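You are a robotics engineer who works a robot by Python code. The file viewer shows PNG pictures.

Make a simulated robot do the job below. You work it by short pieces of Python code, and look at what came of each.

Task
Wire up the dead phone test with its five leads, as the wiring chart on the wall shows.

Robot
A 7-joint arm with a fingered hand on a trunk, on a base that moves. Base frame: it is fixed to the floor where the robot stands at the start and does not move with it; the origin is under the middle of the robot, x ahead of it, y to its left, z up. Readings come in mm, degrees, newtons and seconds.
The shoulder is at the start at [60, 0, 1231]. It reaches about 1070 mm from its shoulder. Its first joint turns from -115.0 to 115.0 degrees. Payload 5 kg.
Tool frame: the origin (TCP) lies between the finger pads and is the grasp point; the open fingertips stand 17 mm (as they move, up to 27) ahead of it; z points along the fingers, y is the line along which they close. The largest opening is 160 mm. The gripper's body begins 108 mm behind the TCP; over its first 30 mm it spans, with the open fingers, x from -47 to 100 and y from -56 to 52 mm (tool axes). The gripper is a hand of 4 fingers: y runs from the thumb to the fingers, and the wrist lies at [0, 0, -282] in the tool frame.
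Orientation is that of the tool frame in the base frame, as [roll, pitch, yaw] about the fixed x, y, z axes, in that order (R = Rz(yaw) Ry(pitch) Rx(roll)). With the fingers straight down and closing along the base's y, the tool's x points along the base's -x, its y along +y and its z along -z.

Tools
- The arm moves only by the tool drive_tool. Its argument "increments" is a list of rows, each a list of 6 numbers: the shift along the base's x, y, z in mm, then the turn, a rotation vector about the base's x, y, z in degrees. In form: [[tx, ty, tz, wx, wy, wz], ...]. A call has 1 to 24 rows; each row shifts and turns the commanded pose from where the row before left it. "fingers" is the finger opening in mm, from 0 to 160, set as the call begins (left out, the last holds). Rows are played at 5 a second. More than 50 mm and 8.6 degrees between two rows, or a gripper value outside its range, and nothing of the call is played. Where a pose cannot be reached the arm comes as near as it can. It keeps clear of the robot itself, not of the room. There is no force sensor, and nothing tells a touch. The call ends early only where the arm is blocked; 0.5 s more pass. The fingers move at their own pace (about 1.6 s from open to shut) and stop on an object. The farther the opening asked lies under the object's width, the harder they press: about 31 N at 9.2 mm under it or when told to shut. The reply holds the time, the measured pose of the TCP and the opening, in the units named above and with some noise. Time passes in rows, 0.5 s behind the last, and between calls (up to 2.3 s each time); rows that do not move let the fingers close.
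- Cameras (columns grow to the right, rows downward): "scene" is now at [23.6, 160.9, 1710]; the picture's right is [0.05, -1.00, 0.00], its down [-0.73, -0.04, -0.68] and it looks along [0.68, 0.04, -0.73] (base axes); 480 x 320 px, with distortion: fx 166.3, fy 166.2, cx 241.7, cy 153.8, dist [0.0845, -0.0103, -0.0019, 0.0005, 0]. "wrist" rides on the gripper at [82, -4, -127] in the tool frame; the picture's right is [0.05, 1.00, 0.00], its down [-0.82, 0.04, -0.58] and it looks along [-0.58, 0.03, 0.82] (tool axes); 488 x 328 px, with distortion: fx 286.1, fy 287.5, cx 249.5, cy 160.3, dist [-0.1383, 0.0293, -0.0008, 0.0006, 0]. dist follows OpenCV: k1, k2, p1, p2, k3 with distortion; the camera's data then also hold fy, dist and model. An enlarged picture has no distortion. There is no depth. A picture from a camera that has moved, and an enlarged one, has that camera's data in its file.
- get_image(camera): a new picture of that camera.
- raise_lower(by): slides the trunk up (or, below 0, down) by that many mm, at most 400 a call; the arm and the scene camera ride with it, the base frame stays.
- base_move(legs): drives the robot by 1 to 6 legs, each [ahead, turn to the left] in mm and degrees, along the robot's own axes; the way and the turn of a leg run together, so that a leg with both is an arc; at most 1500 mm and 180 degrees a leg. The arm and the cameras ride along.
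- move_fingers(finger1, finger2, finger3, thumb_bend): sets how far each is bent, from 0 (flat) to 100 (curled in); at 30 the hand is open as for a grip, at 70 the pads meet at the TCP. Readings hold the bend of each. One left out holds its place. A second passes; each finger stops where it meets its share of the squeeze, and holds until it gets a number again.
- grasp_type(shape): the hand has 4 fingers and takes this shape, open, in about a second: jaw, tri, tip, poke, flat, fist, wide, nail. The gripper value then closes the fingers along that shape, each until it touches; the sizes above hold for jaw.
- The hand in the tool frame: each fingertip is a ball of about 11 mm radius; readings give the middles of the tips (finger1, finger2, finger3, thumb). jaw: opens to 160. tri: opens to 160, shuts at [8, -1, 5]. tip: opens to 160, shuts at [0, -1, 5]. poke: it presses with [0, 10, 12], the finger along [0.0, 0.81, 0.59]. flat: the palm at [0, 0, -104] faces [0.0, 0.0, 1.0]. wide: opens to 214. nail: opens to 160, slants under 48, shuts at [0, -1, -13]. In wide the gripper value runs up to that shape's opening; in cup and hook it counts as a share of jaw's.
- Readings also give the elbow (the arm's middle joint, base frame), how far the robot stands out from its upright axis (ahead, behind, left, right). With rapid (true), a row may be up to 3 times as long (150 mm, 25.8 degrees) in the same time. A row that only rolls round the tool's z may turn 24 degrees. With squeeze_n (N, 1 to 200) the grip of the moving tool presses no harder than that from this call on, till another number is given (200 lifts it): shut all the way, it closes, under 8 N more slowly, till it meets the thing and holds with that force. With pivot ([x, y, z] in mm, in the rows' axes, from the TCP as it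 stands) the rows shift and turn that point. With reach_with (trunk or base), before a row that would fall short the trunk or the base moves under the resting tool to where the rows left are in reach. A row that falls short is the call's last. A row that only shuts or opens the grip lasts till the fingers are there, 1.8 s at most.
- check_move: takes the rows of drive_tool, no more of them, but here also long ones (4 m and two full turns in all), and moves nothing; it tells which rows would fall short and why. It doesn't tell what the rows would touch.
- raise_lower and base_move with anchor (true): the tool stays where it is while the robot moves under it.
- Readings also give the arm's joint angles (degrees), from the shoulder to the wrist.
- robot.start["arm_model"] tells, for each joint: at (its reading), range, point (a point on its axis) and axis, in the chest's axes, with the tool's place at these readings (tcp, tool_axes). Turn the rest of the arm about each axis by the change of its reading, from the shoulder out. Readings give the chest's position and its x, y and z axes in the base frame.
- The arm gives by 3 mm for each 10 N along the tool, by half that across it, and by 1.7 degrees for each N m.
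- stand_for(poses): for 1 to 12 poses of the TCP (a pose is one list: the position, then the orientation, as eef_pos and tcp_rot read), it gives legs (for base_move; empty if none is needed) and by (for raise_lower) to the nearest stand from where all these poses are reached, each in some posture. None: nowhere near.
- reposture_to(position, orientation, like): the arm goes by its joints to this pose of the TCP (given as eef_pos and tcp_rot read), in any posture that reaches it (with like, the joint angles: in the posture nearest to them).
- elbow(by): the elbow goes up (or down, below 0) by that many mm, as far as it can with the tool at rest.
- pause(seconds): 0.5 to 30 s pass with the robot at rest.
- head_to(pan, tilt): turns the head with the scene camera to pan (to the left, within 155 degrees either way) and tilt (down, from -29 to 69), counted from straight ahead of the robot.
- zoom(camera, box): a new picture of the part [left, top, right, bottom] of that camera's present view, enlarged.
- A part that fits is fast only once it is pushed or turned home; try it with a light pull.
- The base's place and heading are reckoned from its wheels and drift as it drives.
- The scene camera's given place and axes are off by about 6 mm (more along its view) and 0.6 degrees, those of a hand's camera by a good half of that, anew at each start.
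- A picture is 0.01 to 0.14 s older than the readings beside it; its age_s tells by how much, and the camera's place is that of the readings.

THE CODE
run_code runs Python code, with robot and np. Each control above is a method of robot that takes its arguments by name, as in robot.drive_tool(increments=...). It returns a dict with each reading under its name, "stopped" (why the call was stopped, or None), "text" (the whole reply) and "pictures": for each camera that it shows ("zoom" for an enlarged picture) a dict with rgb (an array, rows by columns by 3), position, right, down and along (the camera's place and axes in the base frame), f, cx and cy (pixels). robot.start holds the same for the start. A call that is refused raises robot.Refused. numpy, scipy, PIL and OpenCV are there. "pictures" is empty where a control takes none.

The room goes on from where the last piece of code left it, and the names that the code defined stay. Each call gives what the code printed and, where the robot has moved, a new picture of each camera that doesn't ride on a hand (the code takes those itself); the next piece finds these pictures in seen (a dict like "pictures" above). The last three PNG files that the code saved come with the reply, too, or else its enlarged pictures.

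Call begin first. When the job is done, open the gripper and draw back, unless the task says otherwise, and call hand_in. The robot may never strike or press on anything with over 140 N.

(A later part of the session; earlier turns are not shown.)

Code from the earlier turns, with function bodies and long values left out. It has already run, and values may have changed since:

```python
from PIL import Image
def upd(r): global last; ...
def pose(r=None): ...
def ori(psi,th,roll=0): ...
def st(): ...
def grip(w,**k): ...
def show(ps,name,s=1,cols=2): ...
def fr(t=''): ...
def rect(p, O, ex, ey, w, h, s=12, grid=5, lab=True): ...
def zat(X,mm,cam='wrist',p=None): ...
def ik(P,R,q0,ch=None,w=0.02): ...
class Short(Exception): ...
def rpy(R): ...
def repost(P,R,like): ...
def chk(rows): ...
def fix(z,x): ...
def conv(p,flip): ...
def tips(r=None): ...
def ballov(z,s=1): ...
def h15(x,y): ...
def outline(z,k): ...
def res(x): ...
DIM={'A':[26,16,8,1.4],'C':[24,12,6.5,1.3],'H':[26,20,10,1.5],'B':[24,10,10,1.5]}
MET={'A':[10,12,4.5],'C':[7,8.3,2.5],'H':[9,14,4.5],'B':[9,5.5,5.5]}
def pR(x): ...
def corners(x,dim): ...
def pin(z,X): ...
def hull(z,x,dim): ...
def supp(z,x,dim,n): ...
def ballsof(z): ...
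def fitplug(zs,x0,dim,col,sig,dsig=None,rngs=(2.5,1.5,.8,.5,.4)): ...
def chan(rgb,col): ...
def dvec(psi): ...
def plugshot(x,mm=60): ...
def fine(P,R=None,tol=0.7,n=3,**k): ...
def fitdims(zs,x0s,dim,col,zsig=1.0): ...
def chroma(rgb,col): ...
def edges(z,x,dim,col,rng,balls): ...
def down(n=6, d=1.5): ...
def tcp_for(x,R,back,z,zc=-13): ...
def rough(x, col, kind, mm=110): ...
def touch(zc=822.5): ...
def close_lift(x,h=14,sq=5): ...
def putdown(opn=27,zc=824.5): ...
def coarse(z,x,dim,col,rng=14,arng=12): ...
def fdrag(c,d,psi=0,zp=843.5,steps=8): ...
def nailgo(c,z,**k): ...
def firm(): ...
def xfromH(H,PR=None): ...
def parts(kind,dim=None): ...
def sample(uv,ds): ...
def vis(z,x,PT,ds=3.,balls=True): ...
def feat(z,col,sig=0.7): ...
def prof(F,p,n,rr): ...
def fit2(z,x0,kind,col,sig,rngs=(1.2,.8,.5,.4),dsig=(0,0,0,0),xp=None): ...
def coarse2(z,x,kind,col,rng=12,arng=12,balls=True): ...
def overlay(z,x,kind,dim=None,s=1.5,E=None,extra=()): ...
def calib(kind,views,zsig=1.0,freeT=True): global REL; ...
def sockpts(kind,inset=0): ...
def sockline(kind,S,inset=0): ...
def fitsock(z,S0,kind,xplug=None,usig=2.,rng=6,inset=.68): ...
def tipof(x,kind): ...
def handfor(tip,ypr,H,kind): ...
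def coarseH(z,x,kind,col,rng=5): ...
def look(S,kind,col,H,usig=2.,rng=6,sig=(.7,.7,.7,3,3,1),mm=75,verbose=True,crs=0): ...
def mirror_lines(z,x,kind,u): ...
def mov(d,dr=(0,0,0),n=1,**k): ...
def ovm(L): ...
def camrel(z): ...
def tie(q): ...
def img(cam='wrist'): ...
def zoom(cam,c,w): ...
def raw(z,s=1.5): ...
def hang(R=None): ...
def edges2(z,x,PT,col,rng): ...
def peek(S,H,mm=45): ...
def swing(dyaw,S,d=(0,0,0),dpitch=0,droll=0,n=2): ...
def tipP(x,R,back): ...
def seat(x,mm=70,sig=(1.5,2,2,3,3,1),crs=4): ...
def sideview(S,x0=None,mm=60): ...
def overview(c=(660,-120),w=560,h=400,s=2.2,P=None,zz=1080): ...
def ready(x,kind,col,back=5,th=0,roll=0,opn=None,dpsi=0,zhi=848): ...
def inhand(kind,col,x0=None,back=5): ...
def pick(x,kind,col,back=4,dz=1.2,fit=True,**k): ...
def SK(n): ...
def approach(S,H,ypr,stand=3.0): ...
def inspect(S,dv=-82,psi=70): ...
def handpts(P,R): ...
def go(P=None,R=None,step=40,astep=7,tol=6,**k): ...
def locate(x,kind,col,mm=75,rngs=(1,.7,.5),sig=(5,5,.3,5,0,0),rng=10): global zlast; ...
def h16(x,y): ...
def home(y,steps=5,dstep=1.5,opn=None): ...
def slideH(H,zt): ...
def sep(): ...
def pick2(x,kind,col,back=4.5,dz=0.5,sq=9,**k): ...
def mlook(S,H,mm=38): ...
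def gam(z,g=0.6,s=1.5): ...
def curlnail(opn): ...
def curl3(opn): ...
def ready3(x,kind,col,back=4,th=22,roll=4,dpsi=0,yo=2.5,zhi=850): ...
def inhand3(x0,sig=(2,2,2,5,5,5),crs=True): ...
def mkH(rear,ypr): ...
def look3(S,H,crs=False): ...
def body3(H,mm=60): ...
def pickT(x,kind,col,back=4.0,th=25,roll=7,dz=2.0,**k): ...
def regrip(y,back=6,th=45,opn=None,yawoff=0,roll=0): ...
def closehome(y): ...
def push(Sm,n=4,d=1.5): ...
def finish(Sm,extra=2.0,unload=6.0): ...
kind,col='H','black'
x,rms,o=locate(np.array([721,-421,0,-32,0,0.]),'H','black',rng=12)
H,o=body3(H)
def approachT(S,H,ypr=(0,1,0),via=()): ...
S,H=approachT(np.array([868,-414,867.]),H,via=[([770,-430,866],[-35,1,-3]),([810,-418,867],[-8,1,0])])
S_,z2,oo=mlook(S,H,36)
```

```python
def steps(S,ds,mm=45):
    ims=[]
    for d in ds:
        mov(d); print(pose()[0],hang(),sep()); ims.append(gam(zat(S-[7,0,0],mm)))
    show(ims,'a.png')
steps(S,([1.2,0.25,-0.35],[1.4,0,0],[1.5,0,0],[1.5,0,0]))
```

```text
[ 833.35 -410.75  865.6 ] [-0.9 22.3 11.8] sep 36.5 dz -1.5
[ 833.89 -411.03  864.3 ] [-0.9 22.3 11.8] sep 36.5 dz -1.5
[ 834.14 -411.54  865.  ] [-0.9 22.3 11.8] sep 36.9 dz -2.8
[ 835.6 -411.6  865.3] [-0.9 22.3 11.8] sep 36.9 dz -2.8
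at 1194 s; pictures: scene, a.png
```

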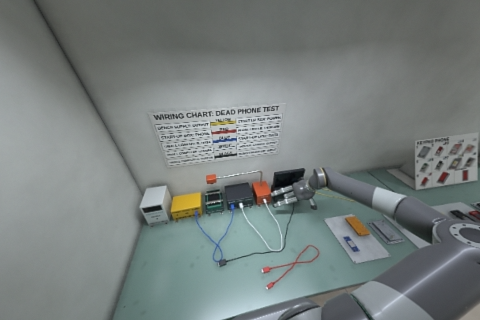

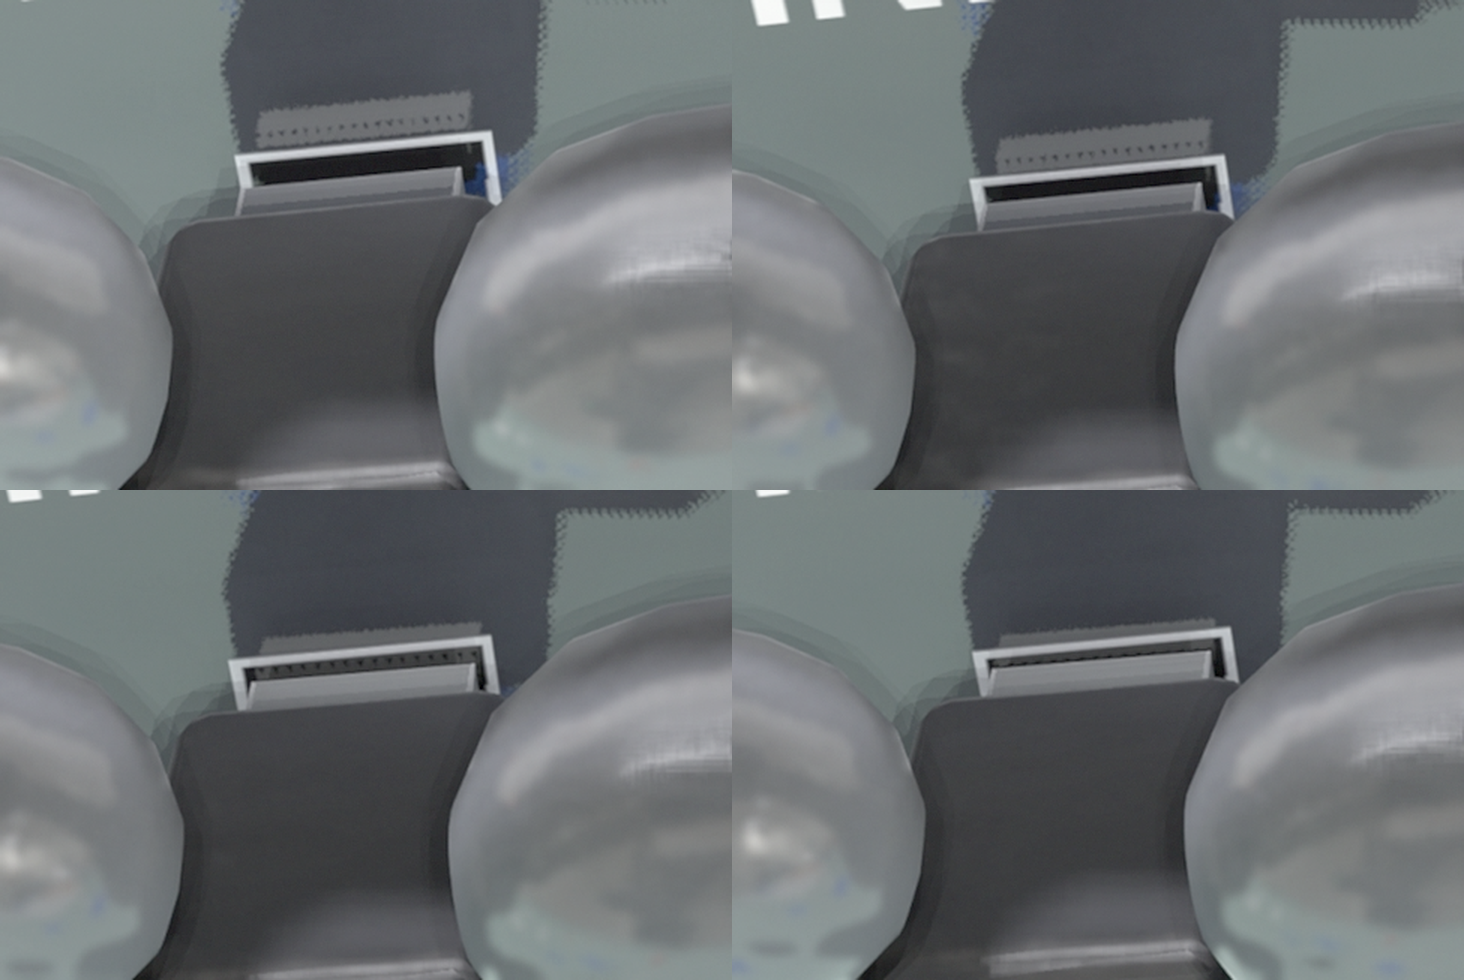

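```python
steps(S,([1.5,-0.1,0],[1.5,0,0],[1.5,0,0],[1.5,0,0]))
```

```text
[ 838.03 -410.93  865.4 ] [-0.9 22.3 11.8] sep 36.1 dz -2.5
[ 838.25 -411.85  865.1 ] [-0.9 22.2 11.8] sep 36.1 dz -2.5
[ 839.08 -410.65  865.9 ] [-0.8 22.  11.8] sep 36.1 dz -2.5
[ 841.77 -411.75  865.  ] [-0.8 22.1 11.7] sep 36.1 dz -2.5
at 1197 s; pictures: scene, a.png
```

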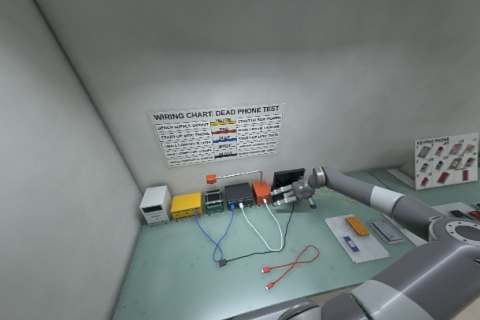

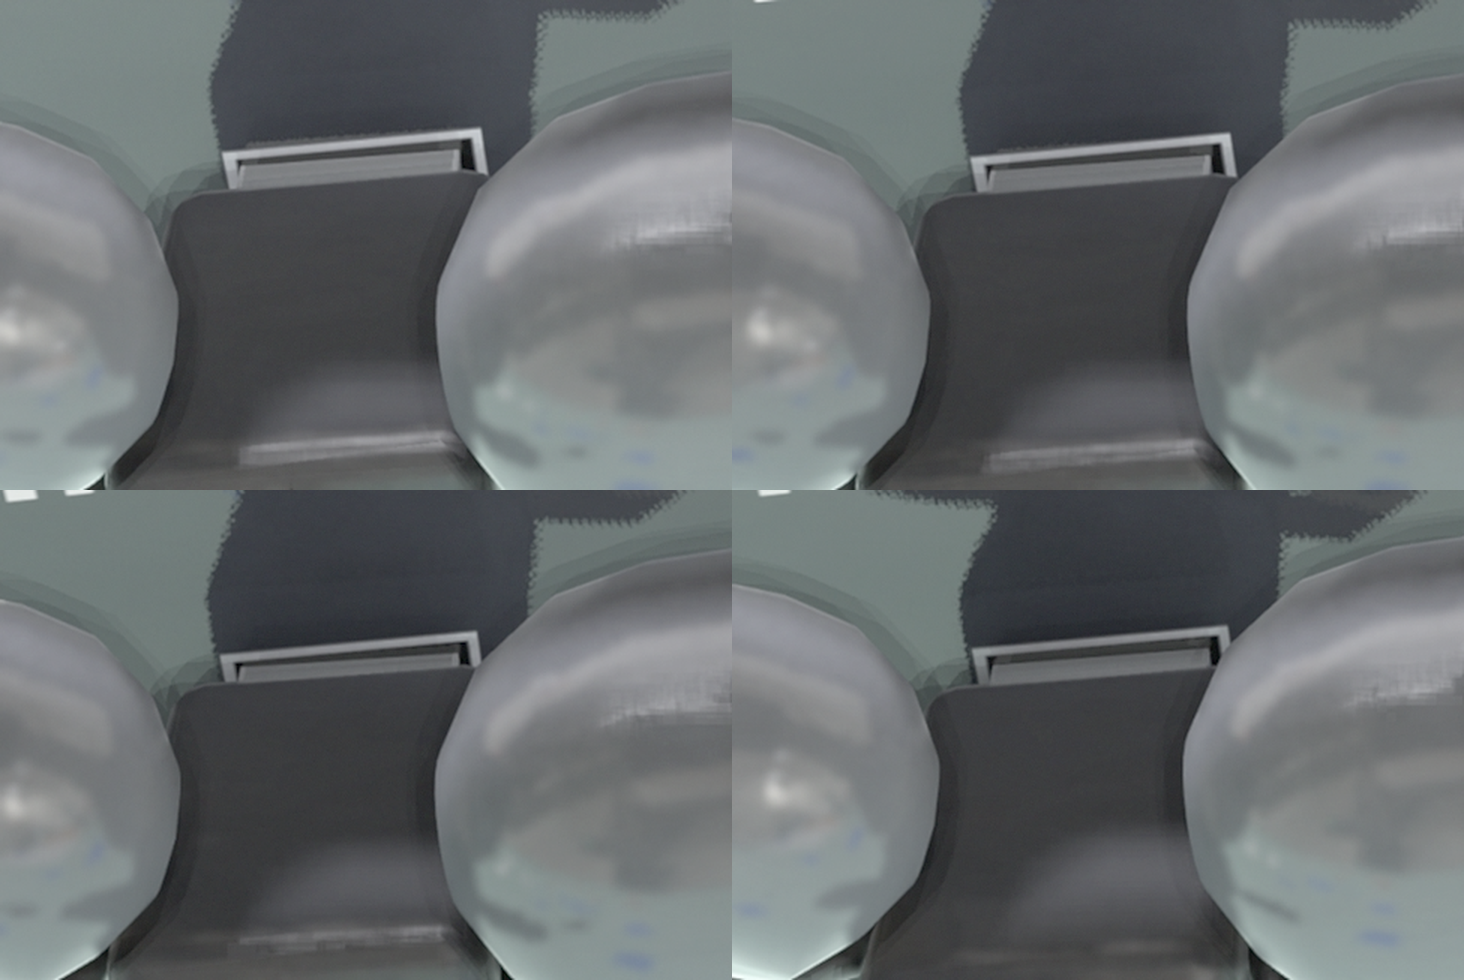

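```python
def letgo(S,depth):
    mov([-1.2,0,0]); grip(DIM[kind][1]+10.5,squeeze_n=200); a=gam(zat(S-[14,0,0],60)); mov([-10,0,8],n=2); mov([-10,0,14],n=2)
    y,o=seat(np.r_[S-[DIM[kind][0]+MET[kind][0]-depth,0,0.5],0,1,0],crs=4); show([a,o],'b.png'); return y
y=letgo(S,4.3)
y=regrip(y); st()
```

```text
plug [ 831.33 -412.62  865.76   -2.63    4.01   -1.59] rms 0.042 balls mid in plug frame [-10.88  -4.06  33.78]
plug [ 826.77 -411.03  863.42   -0.84    5.72    0.08] rms 0.033 balls mid in plug frame [-7.08 -1.54 23.74]
plug [ 827.17 -410.21  863.51   -4.32    4.73   -0.76] rms 0.015 balls mid in plug frame [-1.18 -0.29  8.94]
plug [ 826.94 -410.65  863.36   -4.05    4.32   -0.7 ] rms 0.019 balls mid in plug frame [6.36 0.18 0.49]
P [ 829.81 -409.99  867.5 ] z [ 0.71 -0.03 -0.71] y [ 0.05  1.   -0.  ] w 31.5 q [96.3, 73.1, 70.0, 125.0, -137.9, 34.1, -40.1] elb [ 293.9  -514.89 1235.2 ] chest [ 236.81 -139.69 1135.5 ]
at 1209 s; pictures: scene, b.png, a.png
```

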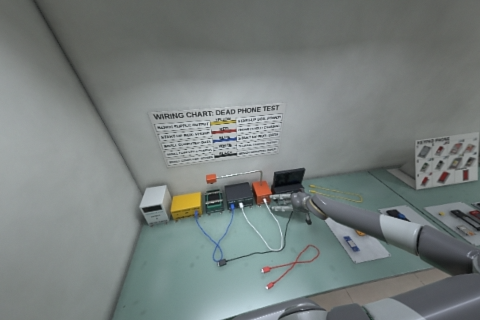

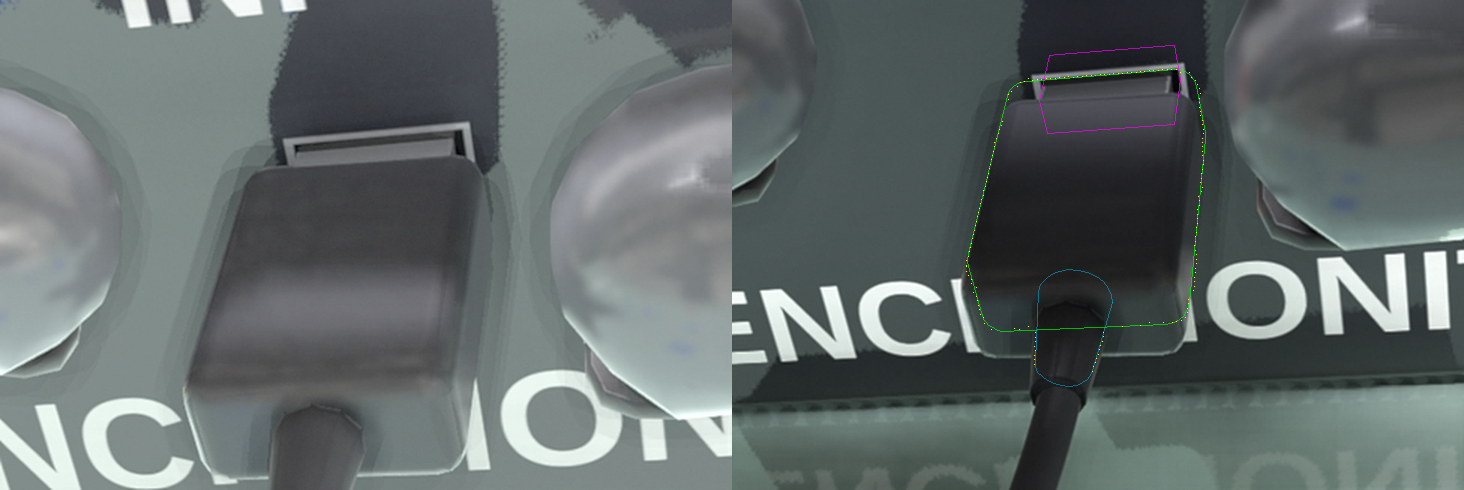

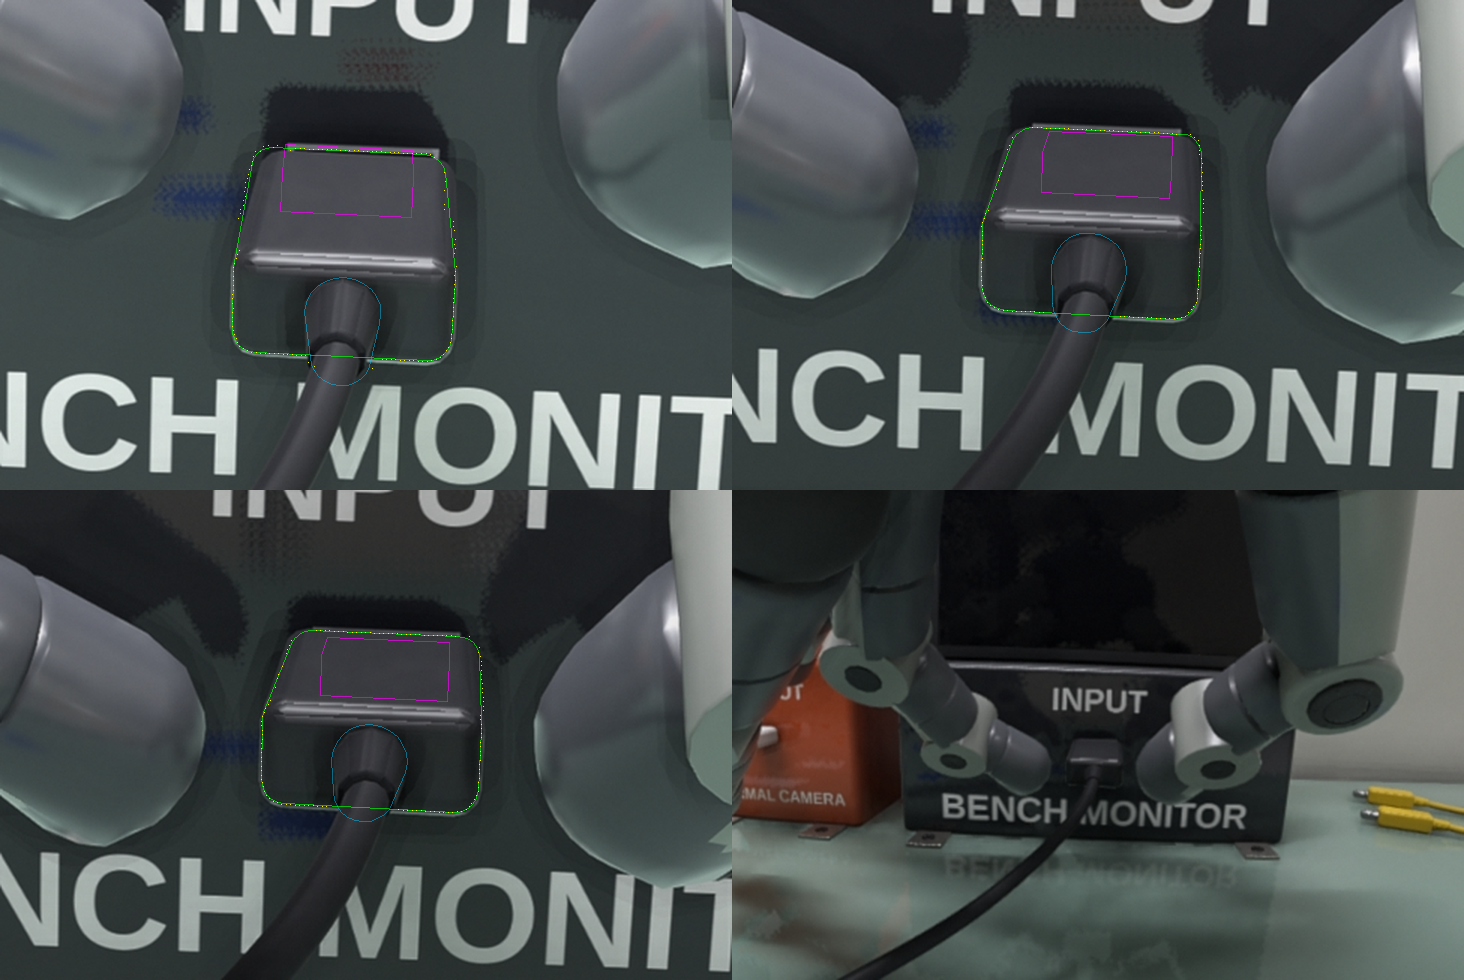

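```python
T=tips(); swing(3.0,.5*(T[1]+T[3])); 
def closehome(y,gap=3.5):
    grip(max(3.5,DIM[kind][1]-11.5) if kind!='C' else 0,squeeze_n=200); fr('closed'); upd(robot.pause(seconds=.5)); fr('closed'); print(pose()[0],hang())
    upd(robot.move_fingers(finger1=0,finger3=0)); fr('flat'); print(pose()[0],hang())
    Sm=y[:3]+pR(y)[:,0]*(DIM[kind][0]+gap)
    swing(-y[3],Sm,d=[1,0,0],dpitch=-y[4]*.8,droll=-y[5]*.5,n=3); print(pose()[0],hang()); return Sm
Sm=closehome(y,6); push(Sm,6)
```

```text
closed tip 21.1 [[29.7, 109.8, -5.3], [-0.4, 16.3, 5.4], [-30.1, 110.8, -3.7], [-0.2, -21.1, 2.3]] [15.0, 68.0, 13.0, 65.0]
closed tip 21.1 [[29.9, 101.4, 0.8], [-0.4, 16.3, 5.4], [-30.3, 98.6, 2.1], [-0.2, -21.1, 2.3]] [22.0, 68.0, 23.0, 65.0]
[ 830.32 -410.05  867.3 ] [ 0.2 45.2 -0.2]
flat fingers 136.2 [[29.7, 125.7, -15.9], [-0.4, 16.3, 5.4], [-30.2, 126.3, -16.0], [-0.2, -21.1, 2.3]] [0.0, 68.0, 0.0, 65.0]
[ 830.32 -410.05  867.3 ] [ 0.2 45.2 -0.2]
[ 830.92 -412.36  868.7 ] [ 4.  41.9  0.4]
TCP [ 831.14 -412.33  868.7 ] [ 3.9 41.9  0.4]
TCP [ 831.11 -413.37  869.9 ] [ 4.  41.8  0.4]
TCP [ 832.15 -413.09  867.7 ] [ 3.9 41.8  0.4]
TCP [ 833.1  -412.45  869.  ] [ 3.9 41.6  0.4]
TCP [ 836.55 -413.5   868.8 ] [ 3.9 41.7  0.4]
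TCP [ 835.69 -413.53  869.6 ] [ 3.9 41.7  0.4]
at 1216 s; pictures: scene, a.png
```

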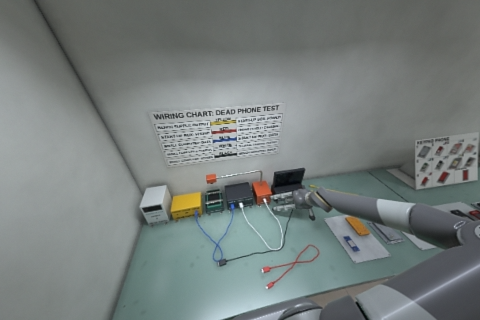

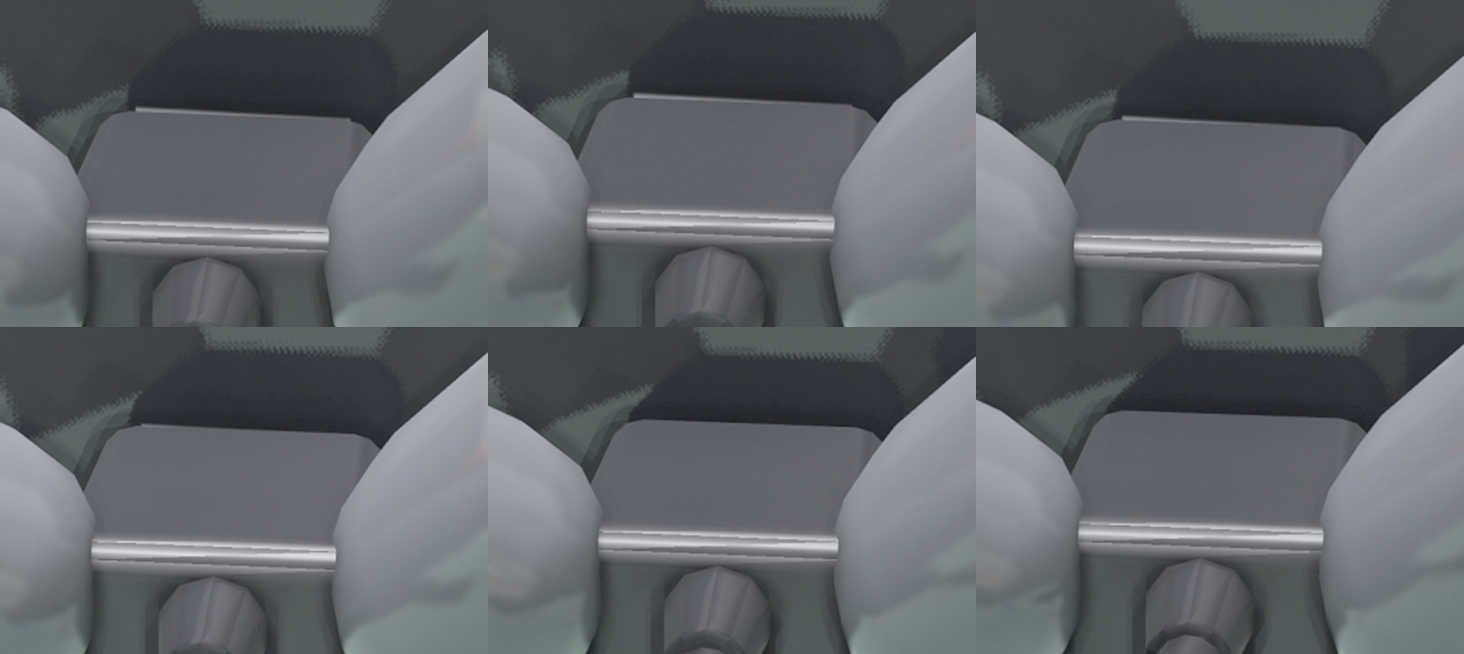

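```python
push(Sm,3,1.3)
```

```text
TCP [ 835.98 -413.31  869.7 ] [ 3.8 41.5  0.4]
TCP [ 837.72 -411.25  869.5 ] [ 3.8 41.3  0.6]
TCP [ 837.88 -411.41  869.3 ] [ 3.8 41.3  0.7]
at 1218 s; pictures: scene, a.png
```

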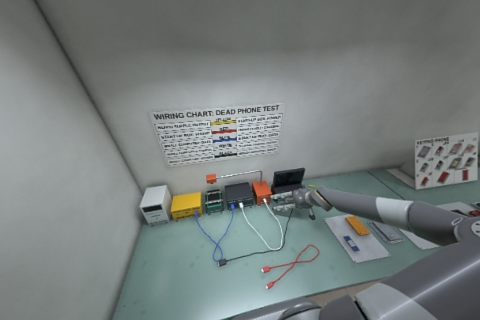

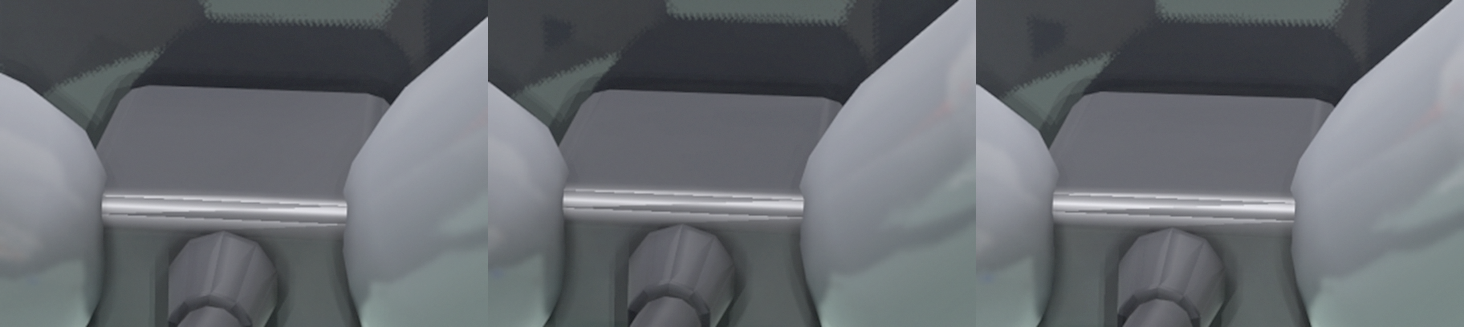

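```python
finish(Sm,extra=0.0,unload=7.0)
upd(robot.grasp_type(shape='nail')); grip(40)
o=inspect(np.array([866,-413.5,867.3]),dv=-82,psi=70); show(o,'b.png')
```

```text
0.0 TCP [ 837.97 -411.44  869.3 ] [ 3.8 41.3  0.7]
-7.0 TCP [ 836.71 -413.34  869.4 ] [ 4.1 41.6  0.6]
-1.5 TCP [ 836.52 -412.33  868.8 ] [ 3.9 41.6  0.7]
5.5 TCP [ 835.35 -413.94  868.8 ] [ 3.9 41.5  0.6]
-4.0 TCP [ 834.97 -413.5   868.9 ] [ 4.  41.5  0.6]
Traceback (most recent call last):
  File "code195", line 4, in <module>
    o=inspect(np.array([866,-413.5,867.3]),dv=-82,psi=70); show(o,'b.png')
  File "code90", line 4, in inspect
    go([770,S[1]+dv*.5,915],ori(psi/2,5)); go([770,S[1]+dv,895],ori(psi,10)); grip(80); return sideview(S)
                                           ~~^^^^^^^^^^^^^^^^^^^^^^^^^^^^^^^
  File "code93", line 13, in go
    r=_go1(P,R,step,astep,tol,**k)
  File "code19", line 13, in go
    if c: raise Short(c)
          ^^^^^^^^^^^^^^
Short: row 5, 6 (row 5: joint 7 at its end (1 is at the shoulder); short by 7.0 mm and 6.0 degrees; another posture of the arm reaches the last pose; with reach_with the robot looks for a place from which the rows are in reach)
at 1231 s; pictures: scene, a.png
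```

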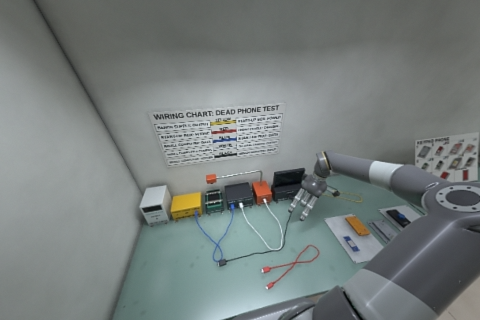

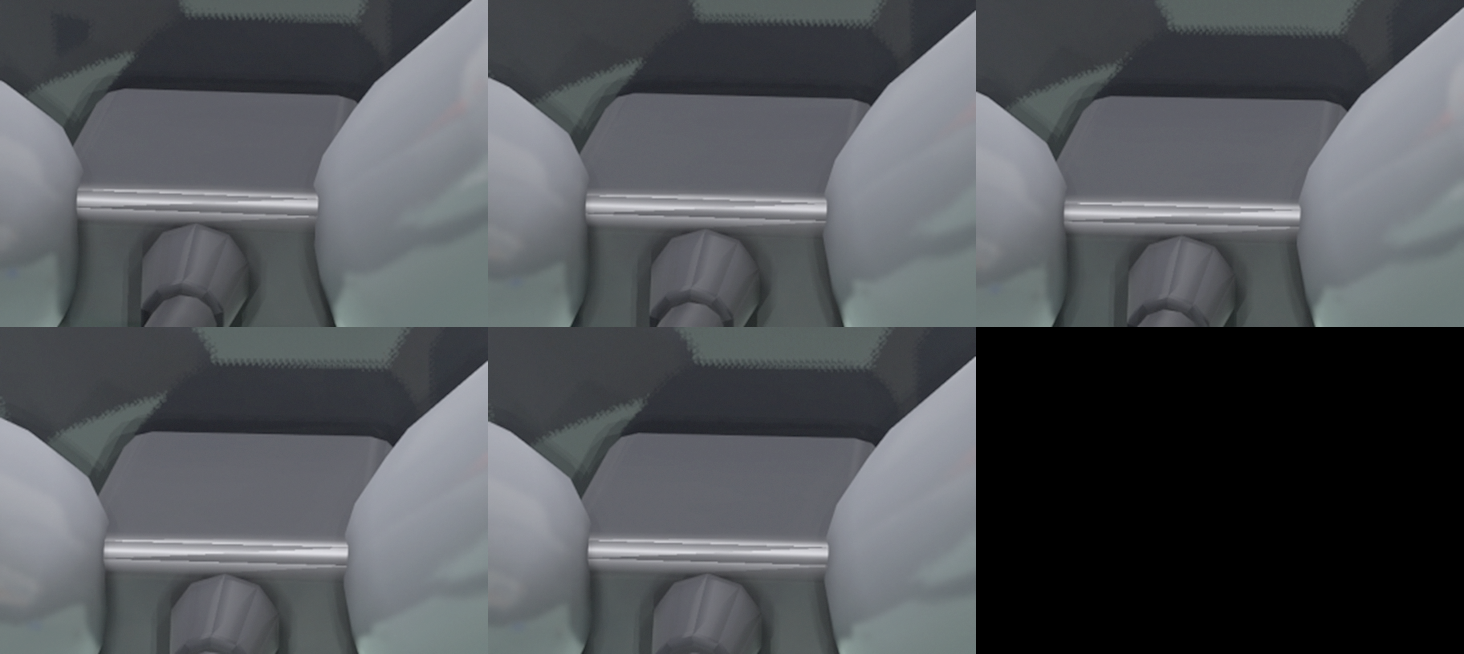

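```python
go([775,-485,895],ori(52,10)); grip(90); o=sideview(np.array([866,-413.5,867.3])); show(o,'b.png'); st()
```

```text
plug [ 833.   -416.96  868.23   -0.79    2.91   -3.27] front [ 862.66 -417.37  869.74] 0.0522846820617637
P [ 772.97 -484.87  896.2 ] z [ 0.11  0.14 -0.99] y [-0.79  0.62 -0.  ] w 88.9 q [83.1, 61.7, 66.5, 93.7, -72.1, 73.0, -167.3] elb [ 375.18 -479.33 1307.3 ] chest [ 235.33 -139.09 1136.9 ]
at 1233 s; pictures: scene, b.png
```

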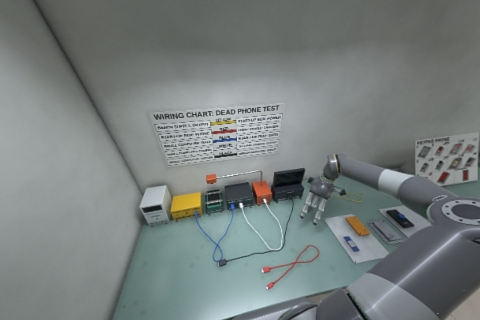

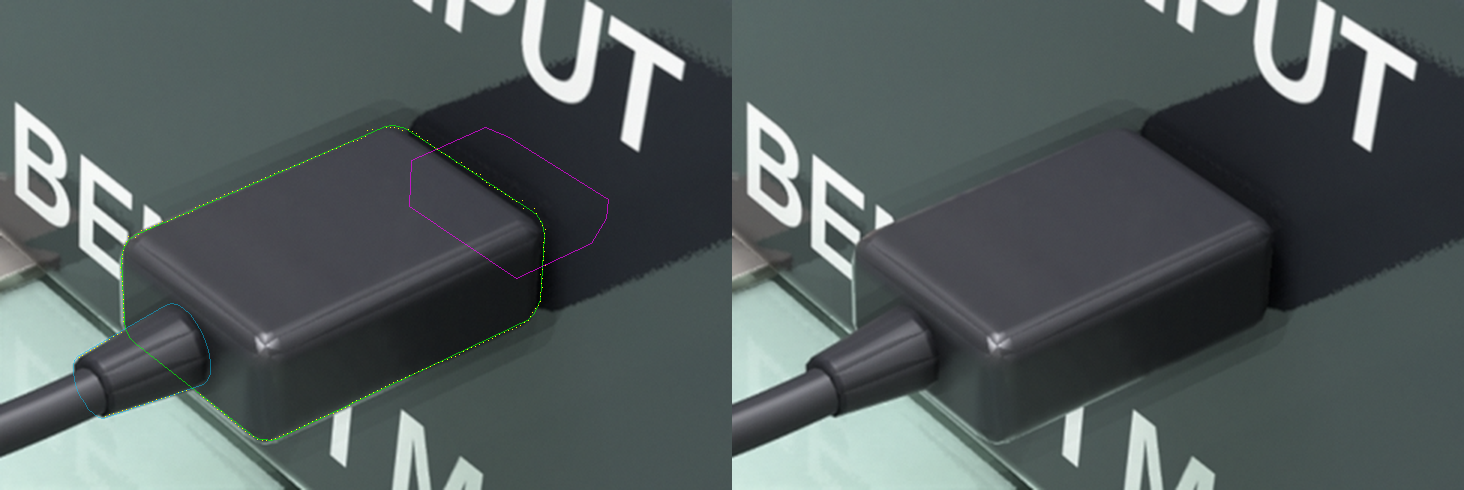

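```python
go([720,-420,960],ori(20,0)); p,o=overview(c=(660,-110),w=560,h=400,s=2.3,P=[560,-60,1060]); Image.fromarray(o).save('a.png'); st()
```

```text
P [ 562.1   -60.63 1060.4 ] z [-0.   -0.01 -1.  ] y [ 0.    1.   -0.01] w 159.9 q [92.6, 35.5, 126.6, 139.3, -53.1, 79.5, -59.7] elb [ 317.86 -344.97 1465.7 ] chest [ 235.45 -139.34 1136.6 ]
at 1238 s; pictures: scene, a.png
```

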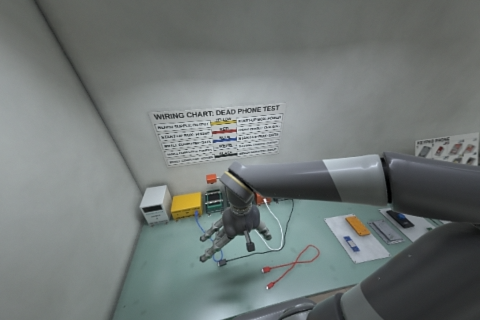

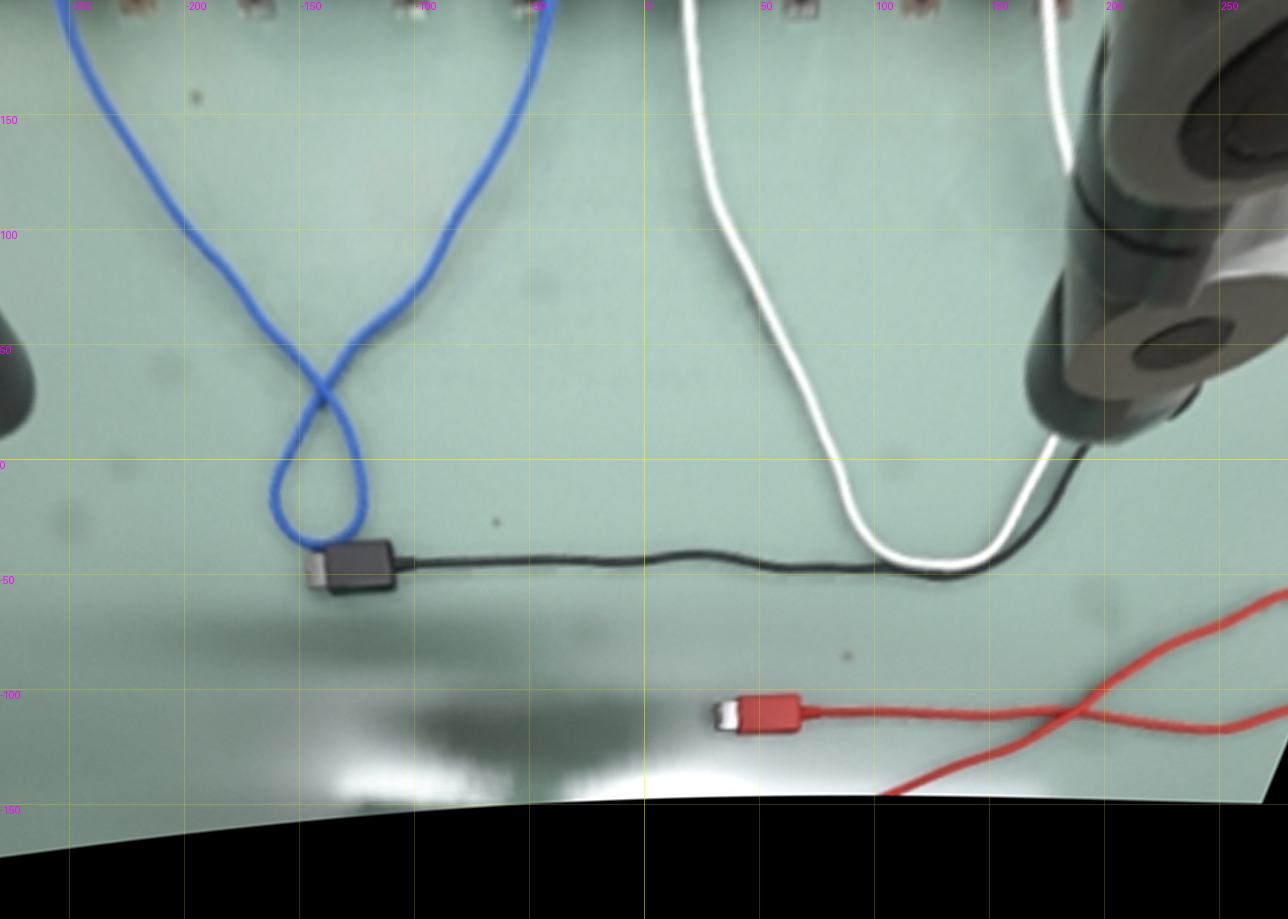

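```python
grip(23.5,squeeze_n=200); go([605,-30,950],ori(45,0)); go([605,-30,880],ori(90,0)); go([605,-30,843],ori(90,0)); st()
w=img(); o=rect(w,[615,-20,824],[0,-1,0],[1,0,0],120,90,6,10); show([raw(w),o],'a.png'); print(tips())
```

```text
P [606.1  -30.05 843.2 ] z [ 0. -0. -1.] y [-1.    0.01 -0.  ] w 23.3 q [42.4, 45.3, 67.9, 142.1, -85.2, 51.4, -110.5] elb [ 532.94 -305.44 1399.8 ] chest [ 236.05 -139.44 1137.6 ]
[[482.5  -59.16 856.87]
 [584.07 -29.1  854.42]
 [482.41   0.34 856.46]
 [631.56 -29.44 857.19]]
at 1246 s; pictures: scene, a.png
```

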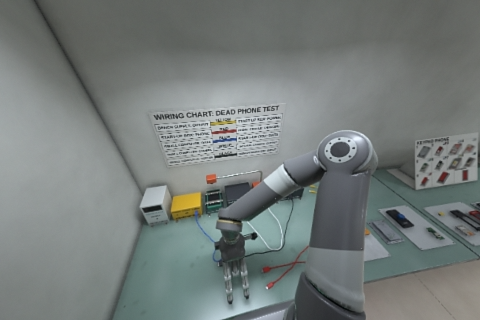

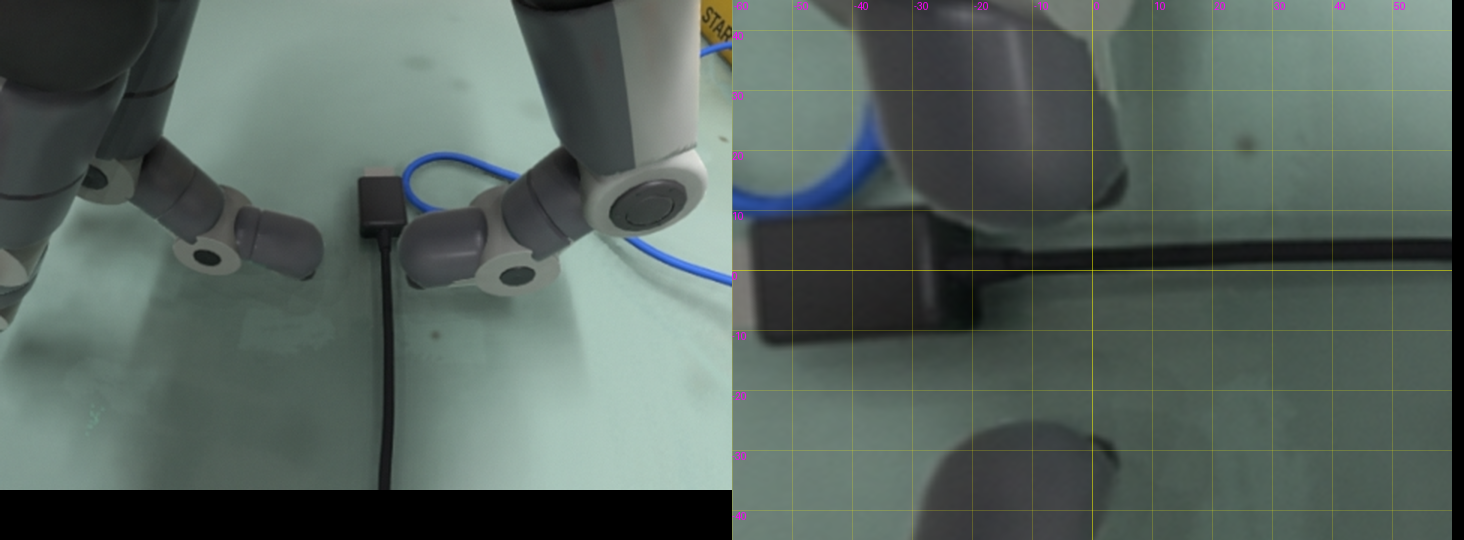

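```python
mov([1.5,4,0]); touch(822.8); mov([-44,0,0],n=9); mov([0,0,22],n=3)
x,rms,o=locate(np.array([578,-3,0,98,0,0.]),'H','black',rng=12); print(x,rms); show([o,raw(img())],'a.png')
```

```text
touch z 822.7 roll -0.2
[587.55 -11.87 827.93 100.7    0.     0.  ] 0.07188824452197362
at 1252 s; pictures: scene, a.png
```

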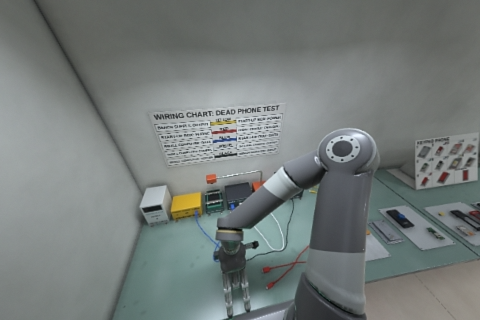

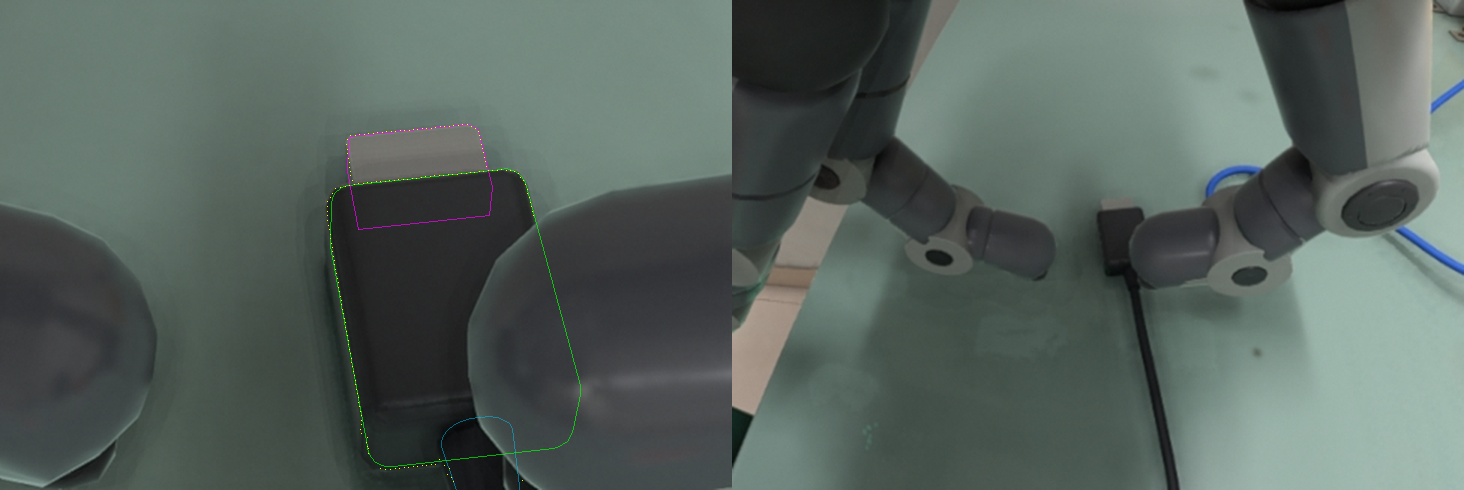

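```python
mov([0,0,15],n=2); grip(31,squeeze_n=200)
H=pickT(x,'H','black',back=4.5,th=22,roll=6,dz=2.0,dpsi=-7); upd(robot.pause(seconds=2)); H,o=body3(H); st()
```

```text
loc [586.53 -13.82 829.32 100.05   0.     0.  ] 0.04507509053665969
loc [585.46 -13.94 827.81  99.71   0.     0.  ] 0.06242507596176552 off [-1.19 -1.02]
loc [587.12 -15.29 828.36  99.71   0.     0.  ] 0.05270065027332285 off [ 0.6  -0.09]
touch z 825.8 roll 6.04
shut nail 12.9 [[30.5, 108.2, -1.9], [-0.3, 15.2, -12.3], [-30.0, 102.3, 0.8], [0.2, -21.1, -13.6]] [14.0, 72.0, 20.0, 57.0]
lift nail 12.8 [[30.4, 106.7, 0.2], [-0.3, 15.2, -12.3], [-29.9, 99.6, 1.7], [0.2, -21.1, -13.6]] [16.0, 72.0, 23.0, 57.0]
in hand rear [ 9.   -1.95 -5.5 ] tip [-27.19  -3.     8.68] ypr [ -1.67 -21.39  -7.38] world [584.09 -15.99 841.27  91.42   0.16  -0.72] rms 0.043 sep 36.3 dz -1.3
full nail 10.5 [[30.3, 107.8, -2.2], [-0.3, 15.2, -12.3], [-29.4, 100.5, 1.2], [0.1, -20.9, -13.1]] [14.0, 73.0, 22.0, 57.0]
full nail 9.2 [[30.3, 101.8, 2.6], [0.1, 15.2, -12.6], [-30.1, 94.6, 4.0], [0.1, -20.9, -13.1]] [19.0, 73.0, 26.0, 57.0]
flat fingers 133.4 [[29.6, 125.3, -14.3], [0.1, 15.2, -12.6], [-30.0, 123.3, -13.4], [0.1, -20.9, -13.1]] [1.0, 73.0, 2.0, 57.0]
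t 1264.2 rear [ 9.35 -2.49 -5.49] tip [-26.71  -2.34   9.05] ypr [  0.23 -21.96  -2.32] world [93.24 -0.11  3.63] rms 0.043 [15.2, -12.6] [-20.9, -13.1]
t 1266.2 rear [ 9.53 -2.52 -5.75] tip [-26.53  -2.39   8.78] ypr [  0.2  -21.94  -1.83] world [93.21 -0.1   4.13] rms 0.019 [15.2, -12.6] [-20.9, -13.1]
P [580.79  -4.77 850.5 ] z [-0.12  0.37 -0.92] y [-0.99 -0.05  0.11] w 133.4 q [61.2, 59.0, 73.5, 143.4, -74.4, 44.5, -131.6] elb [ 492.18 -416.24 1327.8 ] chest [ 235.26 -138.33 1136.8 ]
at 1266 s; pictures: scene, a.png
```

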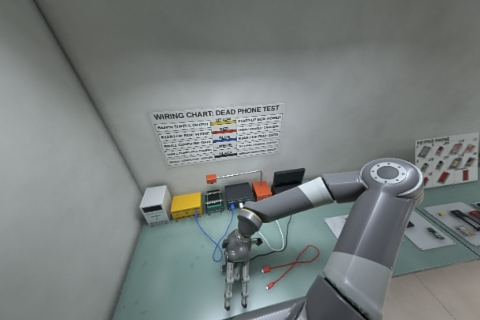

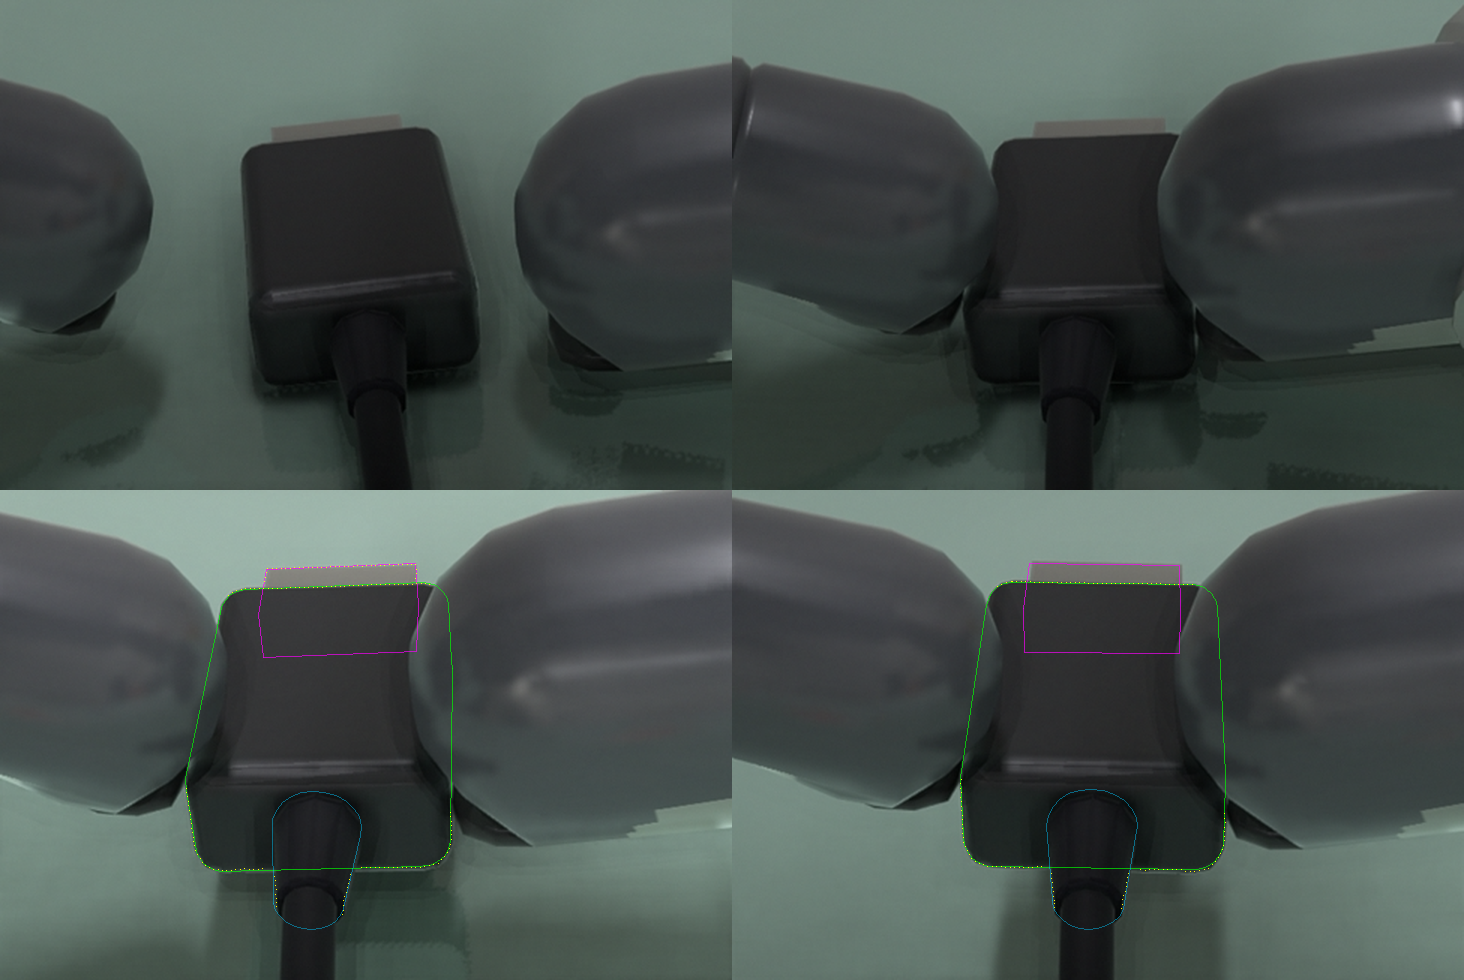

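```python
S,H=approachT(np.array([867,-165.5,867.5]),H,ypr=(3,1.5,0),via=[([590,10,890],[90,0,0]),([690,-60,910],[50,0,0]),([790,-160,905],[10,1,0]),([820,-167,875],[4,1,0])]); print(tips())
```

```text
t 1275.8 rear [ 9.57 -2.55 -5.74] tip [-26.54  -2.47   8.67] ypr [  0.14 -21.77  -1.27] world [2.63 1.35 0.43] rms 0.025 [15.2, -12.6] [-20.9, -13.1]
t 1276.9 rear [ 8.85 -2.59 -4.31] tip [-27.44  -2.56   9.65] ypr [  0.05 -21.05  -0.29] world [2.99 2.56 1.34] rms 0.037 [15.2, -12.6] [-20.9, -13.1]
TCP [ 826.94 -164.85  864.3 ] hand [ 2.3 23.6  1.8] sock [ 866.83 -167.5   866.77] 144 tip-sock (fixed H) [-10.78   1.56  -0.4 ] ypr [2.99 2.56 1.34] f3 [842.57 -41.31 892.13]
[[ 787.54  -41.54  869.15]
 [ 821.03 -150.28  876.24]
 [ 842.57  -41.31  892.13]
 [ 822.73 -186.34  875.66]]
at 1277 s; pictures: scene, a.png
```

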